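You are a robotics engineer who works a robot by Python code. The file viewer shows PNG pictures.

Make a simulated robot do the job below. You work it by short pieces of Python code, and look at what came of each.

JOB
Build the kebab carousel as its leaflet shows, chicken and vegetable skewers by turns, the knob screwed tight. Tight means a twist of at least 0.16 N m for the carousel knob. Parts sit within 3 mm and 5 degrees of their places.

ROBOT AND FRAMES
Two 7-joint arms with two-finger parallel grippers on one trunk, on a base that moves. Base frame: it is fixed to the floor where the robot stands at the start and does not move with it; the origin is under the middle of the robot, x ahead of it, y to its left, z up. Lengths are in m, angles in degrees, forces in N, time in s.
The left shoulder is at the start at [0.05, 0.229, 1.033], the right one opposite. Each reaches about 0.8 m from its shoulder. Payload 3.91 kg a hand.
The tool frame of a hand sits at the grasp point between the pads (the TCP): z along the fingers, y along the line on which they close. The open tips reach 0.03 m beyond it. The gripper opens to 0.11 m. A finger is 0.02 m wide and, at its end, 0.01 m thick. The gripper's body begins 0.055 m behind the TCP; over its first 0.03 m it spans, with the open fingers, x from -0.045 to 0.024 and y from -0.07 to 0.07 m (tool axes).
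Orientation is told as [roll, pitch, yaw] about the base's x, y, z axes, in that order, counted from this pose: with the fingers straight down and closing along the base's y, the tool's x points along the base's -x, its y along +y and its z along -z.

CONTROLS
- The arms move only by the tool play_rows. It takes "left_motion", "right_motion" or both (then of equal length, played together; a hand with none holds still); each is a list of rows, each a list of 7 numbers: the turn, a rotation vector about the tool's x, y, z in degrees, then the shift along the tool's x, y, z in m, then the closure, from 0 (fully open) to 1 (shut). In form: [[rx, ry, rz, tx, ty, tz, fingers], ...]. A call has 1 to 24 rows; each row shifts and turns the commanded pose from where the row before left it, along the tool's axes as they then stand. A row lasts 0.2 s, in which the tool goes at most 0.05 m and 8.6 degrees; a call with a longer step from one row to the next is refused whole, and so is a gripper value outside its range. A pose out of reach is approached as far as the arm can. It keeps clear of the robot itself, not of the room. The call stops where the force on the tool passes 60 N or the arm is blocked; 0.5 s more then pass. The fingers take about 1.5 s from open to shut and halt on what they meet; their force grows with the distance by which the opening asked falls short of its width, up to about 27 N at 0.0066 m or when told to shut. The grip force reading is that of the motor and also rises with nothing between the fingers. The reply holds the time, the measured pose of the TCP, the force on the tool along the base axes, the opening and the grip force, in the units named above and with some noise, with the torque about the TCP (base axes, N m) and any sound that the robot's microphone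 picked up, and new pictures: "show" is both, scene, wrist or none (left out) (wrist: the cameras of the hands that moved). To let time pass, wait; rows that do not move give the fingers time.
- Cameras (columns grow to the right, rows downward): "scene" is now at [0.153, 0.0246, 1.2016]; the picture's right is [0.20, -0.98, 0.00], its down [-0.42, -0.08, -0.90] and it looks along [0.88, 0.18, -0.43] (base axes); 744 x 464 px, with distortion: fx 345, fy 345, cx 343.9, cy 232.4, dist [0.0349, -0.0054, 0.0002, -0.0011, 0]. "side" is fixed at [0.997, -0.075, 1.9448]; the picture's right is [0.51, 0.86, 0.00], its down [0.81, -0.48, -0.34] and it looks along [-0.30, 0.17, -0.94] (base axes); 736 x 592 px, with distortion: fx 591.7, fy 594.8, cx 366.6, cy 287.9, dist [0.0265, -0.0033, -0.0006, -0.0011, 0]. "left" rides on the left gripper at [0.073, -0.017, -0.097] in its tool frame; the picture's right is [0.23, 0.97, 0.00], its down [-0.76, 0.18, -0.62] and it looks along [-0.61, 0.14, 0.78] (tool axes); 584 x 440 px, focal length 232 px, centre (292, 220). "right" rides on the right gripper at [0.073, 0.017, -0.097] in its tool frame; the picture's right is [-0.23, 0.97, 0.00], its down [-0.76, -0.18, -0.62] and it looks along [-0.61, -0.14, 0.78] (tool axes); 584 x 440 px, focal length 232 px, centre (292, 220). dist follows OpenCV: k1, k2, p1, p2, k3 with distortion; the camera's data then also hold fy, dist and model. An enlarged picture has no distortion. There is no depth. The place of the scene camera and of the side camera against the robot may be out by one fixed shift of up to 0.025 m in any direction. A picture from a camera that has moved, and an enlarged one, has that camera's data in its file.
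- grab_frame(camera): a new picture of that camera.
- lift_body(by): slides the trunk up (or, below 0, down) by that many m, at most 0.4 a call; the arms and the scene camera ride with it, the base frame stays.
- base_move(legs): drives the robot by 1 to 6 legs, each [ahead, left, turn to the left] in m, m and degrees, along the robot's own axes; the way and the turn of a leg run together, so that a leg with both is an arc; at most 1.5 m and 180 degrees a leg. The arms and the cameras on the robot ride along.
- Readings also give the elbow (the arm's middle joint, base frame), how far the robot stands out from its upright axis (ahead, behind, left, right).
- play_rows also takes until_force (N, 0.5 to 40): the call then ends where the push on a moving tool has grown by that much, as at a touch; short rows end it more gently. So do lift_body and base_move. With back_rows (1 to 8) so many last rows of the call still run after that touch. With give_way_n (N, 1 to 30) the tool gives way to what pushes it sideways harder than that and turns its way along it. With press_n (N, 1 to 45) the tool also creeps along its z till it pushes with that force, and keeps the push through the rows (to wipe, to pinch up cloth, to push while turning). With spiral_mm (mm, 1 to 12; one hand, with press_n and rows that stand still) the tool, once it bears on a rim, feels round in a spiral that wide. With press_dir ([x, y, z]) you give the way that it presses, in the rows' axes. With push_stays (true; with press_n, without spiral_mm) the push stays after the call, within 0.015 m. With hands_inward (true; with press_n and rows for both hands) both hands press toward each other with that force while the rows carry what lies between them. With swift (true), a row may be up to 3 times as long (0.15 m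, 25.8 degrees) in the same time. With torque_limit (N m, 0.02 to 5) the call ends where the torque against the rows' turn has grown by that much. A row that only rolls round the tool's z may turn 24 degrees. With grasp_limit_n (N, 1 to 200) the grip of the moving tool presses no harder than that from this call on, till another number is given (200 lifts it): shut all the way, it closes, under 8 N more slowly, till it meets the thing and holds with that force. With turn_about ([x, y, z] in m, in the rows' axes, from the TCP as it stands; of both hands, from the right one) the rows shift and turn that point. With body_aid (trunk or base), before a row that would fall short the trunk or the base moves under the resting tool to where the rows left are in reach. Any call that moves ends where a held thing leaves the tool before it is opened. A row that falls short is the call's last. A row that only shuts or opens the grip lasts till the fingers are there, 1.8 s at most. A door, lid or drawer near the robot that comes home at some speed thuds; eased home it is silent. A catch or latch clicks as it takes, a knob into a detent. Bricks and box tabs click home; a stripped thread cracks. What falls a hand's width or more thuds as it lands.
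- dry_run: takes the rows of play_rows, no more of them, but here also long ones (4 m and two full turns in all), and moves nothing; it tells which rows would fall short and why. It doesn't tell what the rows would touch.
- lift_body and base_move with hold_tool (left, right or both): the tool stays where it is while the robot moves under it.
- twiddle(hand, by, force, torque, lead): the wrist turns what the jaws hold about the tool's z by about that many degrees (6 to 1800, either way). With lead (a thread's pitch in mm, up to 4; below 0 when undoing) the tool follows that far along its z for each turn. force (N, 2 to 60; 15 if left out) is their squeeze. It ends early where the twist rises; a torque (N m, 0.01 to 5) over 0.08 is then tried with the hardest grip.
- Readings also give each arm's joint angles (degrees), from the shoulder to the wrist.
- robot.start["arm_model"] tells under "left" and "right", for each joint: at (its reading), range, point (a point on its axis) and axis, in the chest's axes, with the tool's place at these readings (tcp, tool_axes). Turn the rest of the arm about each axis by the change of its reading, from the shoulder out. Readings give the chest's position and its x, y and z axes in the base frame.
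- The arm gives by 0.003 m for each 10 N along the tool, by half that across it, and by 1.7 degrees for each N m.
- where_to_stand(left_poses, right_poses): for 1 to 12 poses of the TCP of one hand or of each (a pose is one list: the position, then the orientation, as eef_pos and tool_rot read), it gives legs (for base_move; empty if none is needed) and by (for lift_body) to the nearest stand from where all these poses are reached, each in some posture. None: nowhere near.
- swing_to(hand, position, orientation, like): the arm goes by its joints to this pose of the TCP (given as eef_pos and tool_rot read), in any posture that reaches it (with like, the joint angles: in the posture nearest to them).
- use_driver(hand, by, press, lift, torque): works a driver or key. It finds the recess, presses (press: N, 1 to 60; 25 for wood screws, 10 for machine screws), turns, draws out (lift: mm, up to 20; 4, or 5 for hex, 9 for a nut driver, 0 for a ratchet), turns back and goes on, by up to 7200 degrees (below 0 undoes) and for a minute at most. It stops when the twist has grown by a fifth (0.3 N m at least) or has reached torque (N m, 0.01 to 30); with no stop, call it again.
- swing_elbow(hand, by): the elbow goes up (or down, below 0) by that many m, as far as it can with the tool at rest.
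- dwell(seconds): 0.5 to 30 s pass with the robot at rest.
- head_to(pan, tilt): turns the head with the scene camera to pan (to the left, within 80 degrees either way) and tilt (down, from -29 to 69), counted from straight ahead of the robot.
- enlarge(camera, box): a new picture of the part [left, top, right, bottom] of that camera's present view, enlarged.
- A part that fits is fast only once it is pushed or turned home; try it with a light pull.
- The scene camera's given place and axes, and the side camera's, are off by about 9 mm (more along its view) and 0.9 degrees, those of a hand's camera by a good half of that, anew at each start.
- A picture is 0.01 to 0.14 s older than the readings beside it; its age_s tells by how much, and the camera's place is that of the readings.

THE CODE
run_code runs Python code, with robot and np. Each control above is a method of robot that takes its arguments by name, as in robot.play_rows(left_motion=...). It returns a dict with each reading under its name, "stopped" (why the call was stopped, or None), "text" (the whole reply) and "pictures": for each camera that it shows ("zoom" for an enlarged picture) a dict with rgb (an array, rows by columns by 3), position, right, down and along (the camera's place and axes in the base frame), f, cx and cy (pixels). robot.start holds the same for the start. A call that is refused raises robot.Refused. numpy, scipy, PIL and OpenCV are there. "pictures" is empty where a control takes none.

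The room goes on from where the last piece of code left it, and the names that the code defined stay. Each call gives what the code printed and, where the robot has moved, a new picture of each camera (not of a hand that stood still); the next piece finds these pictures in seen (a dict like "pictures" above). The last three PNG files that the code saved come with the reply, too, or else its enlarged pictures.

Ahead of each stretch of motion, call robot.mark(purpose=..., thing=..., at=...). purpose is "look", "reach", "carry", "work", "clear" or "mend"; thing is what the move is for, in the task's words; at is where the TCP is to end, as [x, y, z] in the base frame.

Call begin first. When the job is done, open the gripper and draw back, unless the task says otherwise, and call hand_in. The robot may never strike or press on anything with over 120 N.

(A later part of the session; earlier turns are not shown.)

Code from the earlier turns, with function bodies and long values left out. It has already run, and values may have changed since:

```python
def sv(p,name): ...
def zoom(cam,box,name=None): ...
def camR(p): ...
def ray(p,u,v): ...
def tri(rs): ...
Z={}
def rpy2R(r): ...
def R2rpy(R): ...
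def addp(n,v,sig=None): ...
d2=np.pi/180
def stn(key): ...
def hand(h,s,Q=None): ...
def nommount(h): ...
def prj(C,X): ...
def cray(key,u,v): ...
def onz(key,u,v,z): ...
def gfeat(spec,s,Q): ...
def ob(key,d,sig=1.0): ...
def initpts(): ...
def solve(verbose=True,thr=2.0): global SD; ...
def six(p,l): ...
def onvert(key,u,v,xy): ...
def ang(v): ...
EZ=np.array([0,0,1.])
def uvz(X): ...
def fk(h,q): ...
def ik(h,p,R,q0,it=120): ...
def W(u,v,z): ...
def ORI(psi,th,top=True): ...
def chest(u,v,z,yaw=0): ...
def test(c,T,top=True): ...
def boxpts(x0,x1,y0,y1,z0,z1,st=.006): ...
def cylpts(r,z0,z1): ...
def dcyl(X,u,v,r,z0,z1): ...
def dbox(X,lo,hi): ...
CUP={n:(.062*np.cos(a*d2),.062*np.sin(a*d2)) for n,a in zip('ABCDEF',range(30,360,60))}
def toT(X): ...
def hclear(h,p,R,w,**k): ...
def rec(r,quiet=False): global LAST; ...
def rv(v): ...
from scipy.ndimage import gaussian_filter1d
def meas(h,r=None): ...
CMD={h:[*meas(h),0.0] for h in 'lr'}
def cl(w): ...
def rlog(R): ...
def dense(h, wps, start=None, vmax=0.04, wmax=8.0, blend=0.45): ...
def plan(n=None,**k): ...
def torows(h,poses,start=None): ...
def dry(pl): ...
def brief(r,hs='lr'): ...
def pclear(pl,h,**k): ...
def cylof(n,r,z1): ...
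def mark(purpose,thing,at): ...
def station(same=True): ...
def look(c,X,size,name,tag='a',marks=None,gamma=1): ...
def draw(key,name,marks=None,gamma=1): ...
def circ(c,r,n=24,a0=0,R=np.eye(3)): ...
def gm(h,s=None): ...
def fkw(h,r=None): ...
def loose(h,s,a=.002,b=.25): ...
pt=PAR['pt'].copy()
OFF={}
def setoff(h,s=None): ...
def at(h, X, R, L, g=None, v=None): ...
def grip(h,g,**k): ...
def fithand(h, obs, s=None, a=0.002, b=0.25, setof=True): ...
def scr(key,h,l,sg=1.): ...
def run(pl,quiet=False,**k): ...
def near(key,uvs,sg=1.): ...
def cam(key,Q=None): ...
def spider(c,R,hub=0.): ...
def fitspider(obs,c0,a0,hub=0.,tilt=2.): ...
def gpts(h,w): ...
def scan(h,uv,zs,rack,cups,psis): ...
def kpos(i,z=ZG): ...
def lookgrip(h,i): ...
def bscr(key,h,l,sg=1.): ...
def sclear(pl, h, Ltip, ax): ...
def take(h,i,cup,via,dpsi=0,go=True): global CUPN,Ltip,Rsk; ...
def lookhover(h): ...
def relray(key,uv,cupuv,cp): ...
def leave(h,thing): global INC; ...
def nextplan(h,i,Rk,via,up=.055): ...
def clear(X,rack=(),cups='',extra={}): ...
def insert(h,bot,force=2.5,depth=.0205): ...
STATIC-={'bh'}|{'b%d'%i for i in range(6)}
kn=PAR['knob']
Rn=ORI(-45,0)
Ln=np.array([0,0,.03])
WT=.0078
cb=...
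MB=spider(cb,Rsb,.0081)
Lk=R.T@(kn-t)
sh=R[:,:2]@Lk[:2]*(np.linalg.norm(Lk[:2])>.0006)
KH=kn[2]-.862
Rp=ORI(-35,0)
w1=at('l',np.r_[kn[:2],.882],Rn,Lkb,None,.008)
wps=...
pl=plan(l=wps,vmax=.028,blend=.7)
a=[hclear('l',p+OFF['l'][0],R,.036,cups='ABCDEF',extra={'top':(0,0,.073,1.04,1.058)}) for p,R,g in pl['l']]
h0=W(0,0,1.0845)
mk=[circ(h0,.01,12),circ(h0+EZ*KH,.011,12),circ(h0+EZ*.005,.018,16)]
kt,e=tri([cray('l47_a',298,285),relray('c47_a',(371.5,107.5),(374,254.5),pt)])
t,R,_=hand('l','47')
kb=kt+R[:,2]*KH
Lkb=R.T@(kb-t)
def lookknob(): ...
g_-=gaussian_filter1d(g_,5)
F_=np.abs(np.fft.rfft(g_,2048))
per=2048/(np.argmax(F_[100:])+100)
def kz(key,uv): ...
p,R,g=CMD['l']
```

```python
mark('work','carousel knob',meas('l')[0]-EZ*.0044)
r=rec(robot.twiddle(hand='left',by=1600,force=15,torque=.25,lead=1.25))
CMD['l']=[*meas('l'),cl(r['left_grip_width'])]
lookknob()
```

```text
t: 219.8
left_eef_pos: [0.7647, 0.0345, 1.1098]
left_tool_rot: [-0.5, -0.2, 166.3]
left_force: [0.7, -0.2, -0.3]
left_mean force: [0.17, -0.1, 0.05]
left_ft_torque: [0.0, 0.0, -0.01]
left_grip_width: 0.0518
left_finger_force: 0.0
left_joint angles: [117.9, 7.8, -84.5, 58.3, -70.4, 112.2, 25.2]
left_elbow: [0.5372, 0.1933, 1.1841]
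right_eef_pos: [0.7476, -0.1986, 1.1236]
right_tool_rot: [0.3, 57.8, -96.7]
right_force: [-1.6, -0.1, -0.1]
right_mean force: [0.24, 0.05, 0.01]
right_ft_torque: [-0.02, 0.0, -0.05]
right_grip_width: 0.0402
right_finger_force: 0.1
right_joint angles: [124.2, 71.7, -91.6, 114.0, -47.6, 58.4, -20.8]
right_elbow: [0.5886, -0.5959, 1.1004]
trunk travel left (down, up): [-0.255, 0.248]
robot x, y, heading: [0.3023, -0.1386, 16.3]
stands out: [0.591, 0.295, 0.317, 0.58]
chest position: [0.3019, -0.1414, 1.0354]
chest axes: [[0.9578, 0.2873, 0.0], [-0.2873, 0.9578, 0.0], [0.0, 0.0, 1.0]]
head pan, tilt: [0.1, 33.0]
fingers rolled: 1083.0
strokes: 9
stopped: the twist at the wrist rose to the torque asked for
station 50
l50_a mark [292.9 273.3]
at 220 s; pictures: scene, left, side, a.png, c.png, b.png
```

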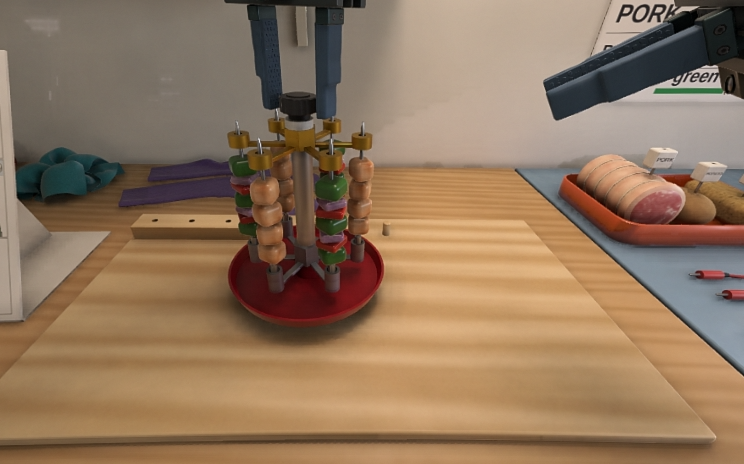

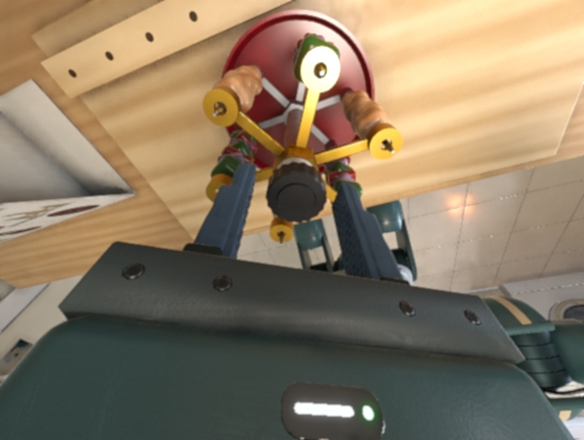

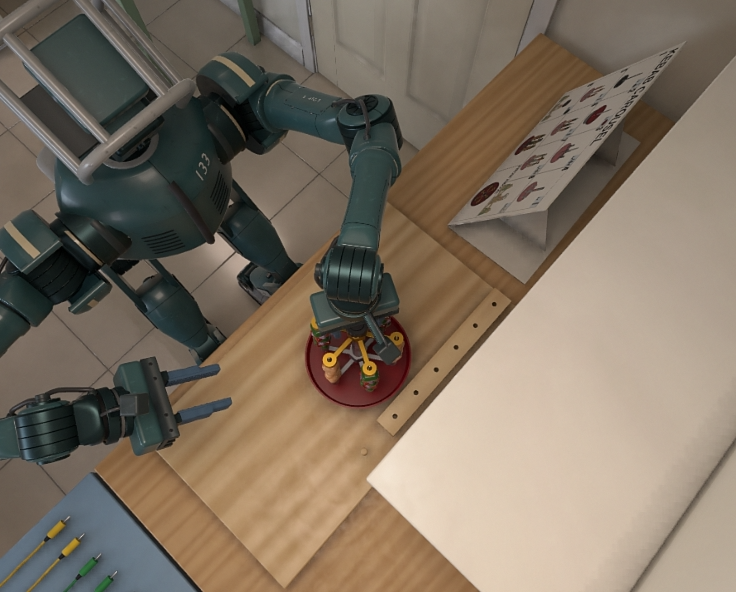

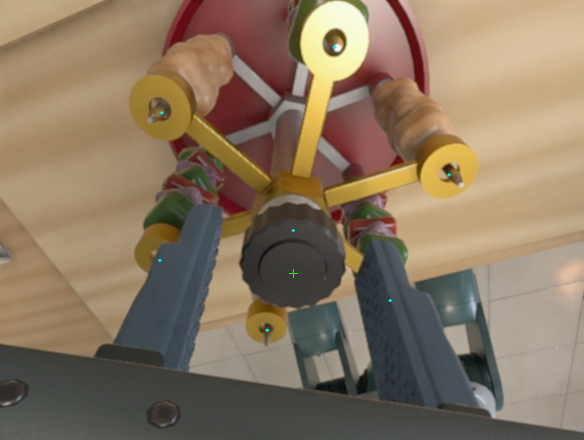

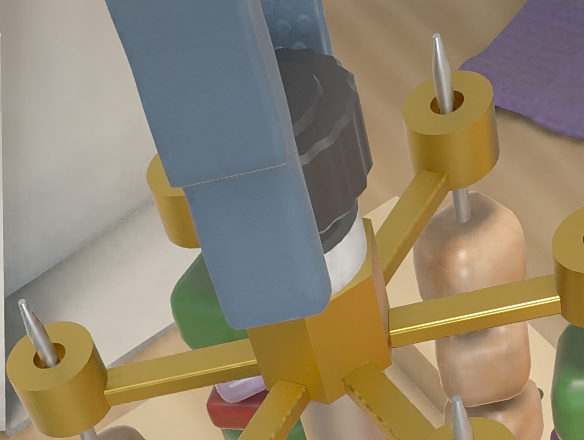

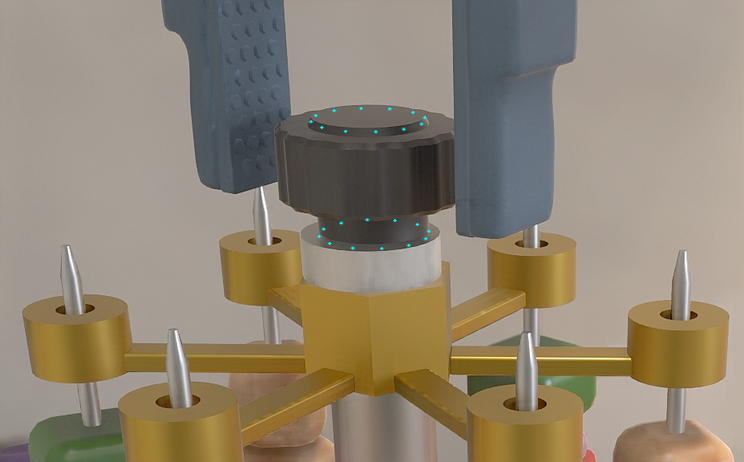

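```python
OFF['l']=(np.zeros(3),np.eye(3));p0,R_,g=CMD['l']
end=at('l',W(-.07,.19,1.11),ORI(-32,28),Ln)
pl=plan(blend=.55,vmax=.034,l=[(p0+EZ*.034,None,None,.016),end])
a=[hclear('l',p,R,.052,cups='ABCDEF',extra={'knob':(0,0,.0185,1.07,1.096)}) for p,R,g in pl['l']];print(a)
assert min(a)[0]>.004 and 'every row' in dry(pl)['text']
mark('clear','carousel knob',end[0])
r=run(pl)
station()
look('c',W(0,0,.98),.44,'a.png')
look('s',W(0,0,1.02),.24,'b.png')
look('c',W(0,0,1.07),.12,'c.png',tag='b',gamma=.6)
```

```text
[(0.007, 'knob'), (0.007, 'knob'), (0.0089, 'knob'), (0.0155, 'knob'), (0.0173, 'knob'), (0.0293, 'knob'), (0.0472, 'C'), (0.0647, 'C'), (0.0894, 'C'), (0.1136, 'B'), (0.1269, 'B'), (0.1286, 'B')]
12 rows; every row is in reach
t 222.5 stopped: None chest z 1.0356 ["left joints allow a turn about the tool's z of: [190.0, -150.0]"]
  l uvz [-0.0829  0.1973  1.1349] err mm [-0.8 -0.4 -1.6] deg [-0.11 -0.07  0.45] F [-0.6, -0.3, -0.2] T [-0.02, -0.01, 0.01] w 0.0518 0.0 q [132.1, 59.9, -88.4, 107.3, -66.9, 92.4, 22.0]
station 51
at 223 s; pictures: scene, left, side, a.png, b.png, c.png
```

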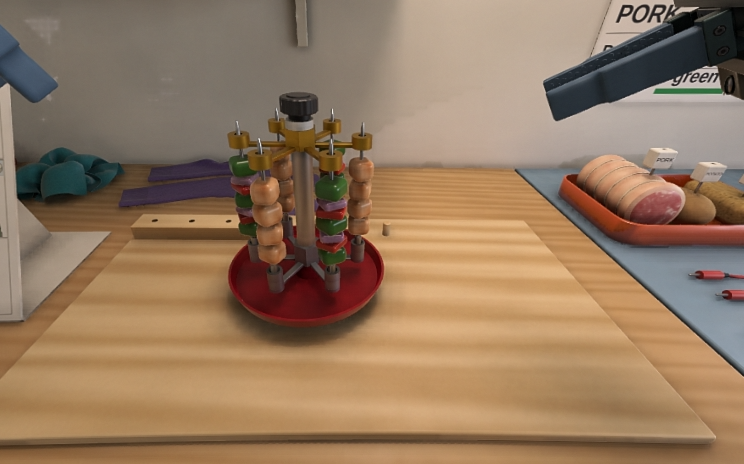

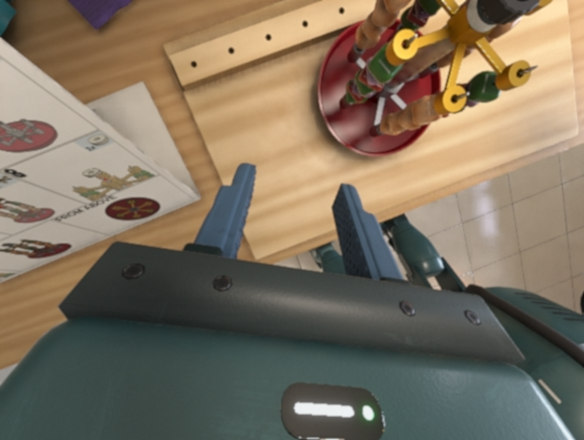

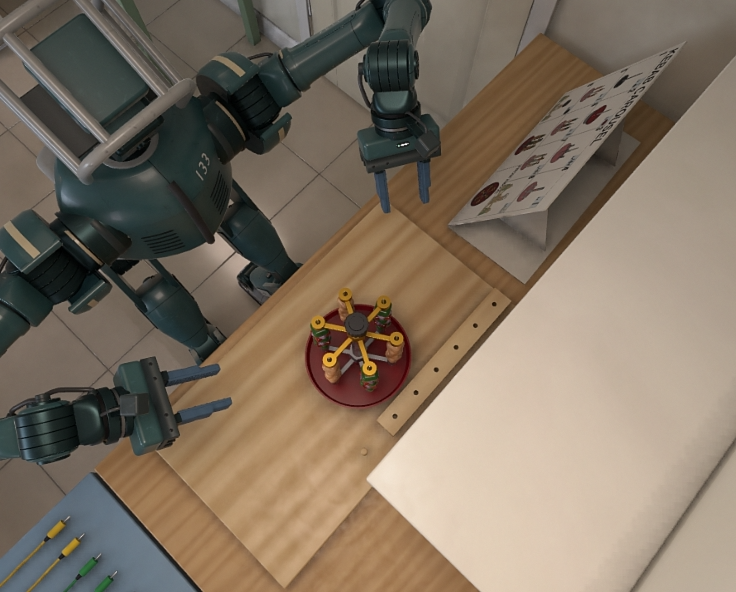

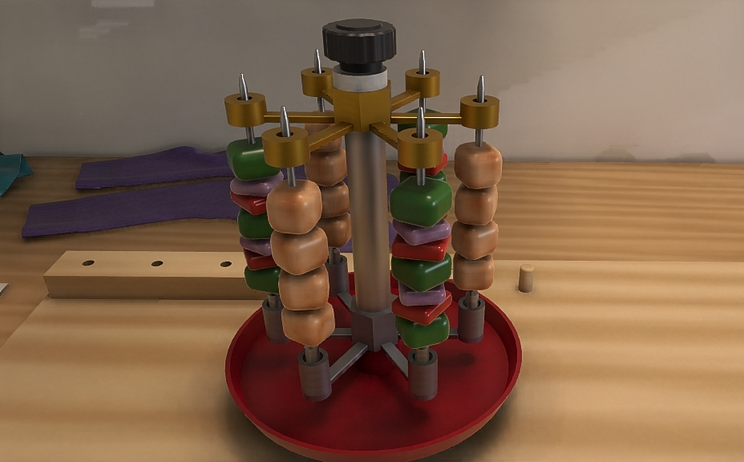

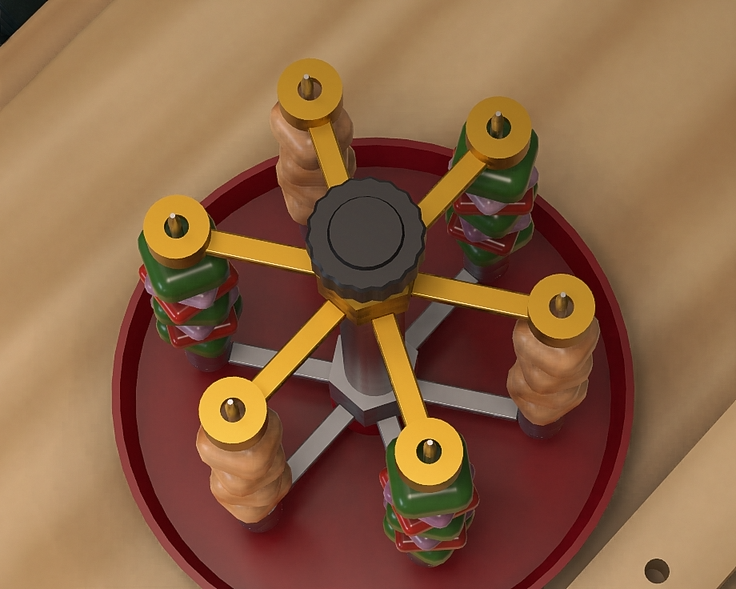

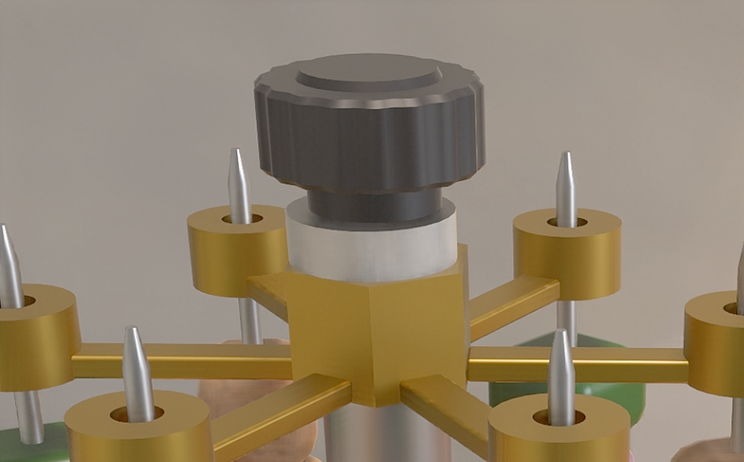

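```python
for n,a,b in zip('ABCDEF',[(317,50),(242,74.5),(284,107),(421.5,108.5),(482,76),(422.5,51)],[(563,294),(499,113),(305.5,76),(172.5,215.5),(230.5,402),(430,442)]):
    X=uvz(tri([cray('c51_a',*a),cray('s51_a',*b)])[0]);print(n,np.round((X[:2]-CUP[n])*1e3,1),round(X[2],4))
print('knob top',uvz(tri([cray('c51_b',369,67.5),cray('s51_a',365.5,232)])[0]),'expected z',1.0658+WT+KH)
```

```text
A [-0.5  0.3] 1.0703
B [-0.7 -0.5] 1.0704
C [-0.4 -1.7] 1.0708
D [ 0.7 -1.2] 1.0705
E [ 1.3 -0.5] 1.0705
F [0.6 0.5] 1.0702
knob top [ 0.0003 -0.0004  1.0958] expected z 1.0952529508327464
at 223 s; pictures: none, as the robot has not moved
```

Request:
hand_in()

```text
Handed in.
```

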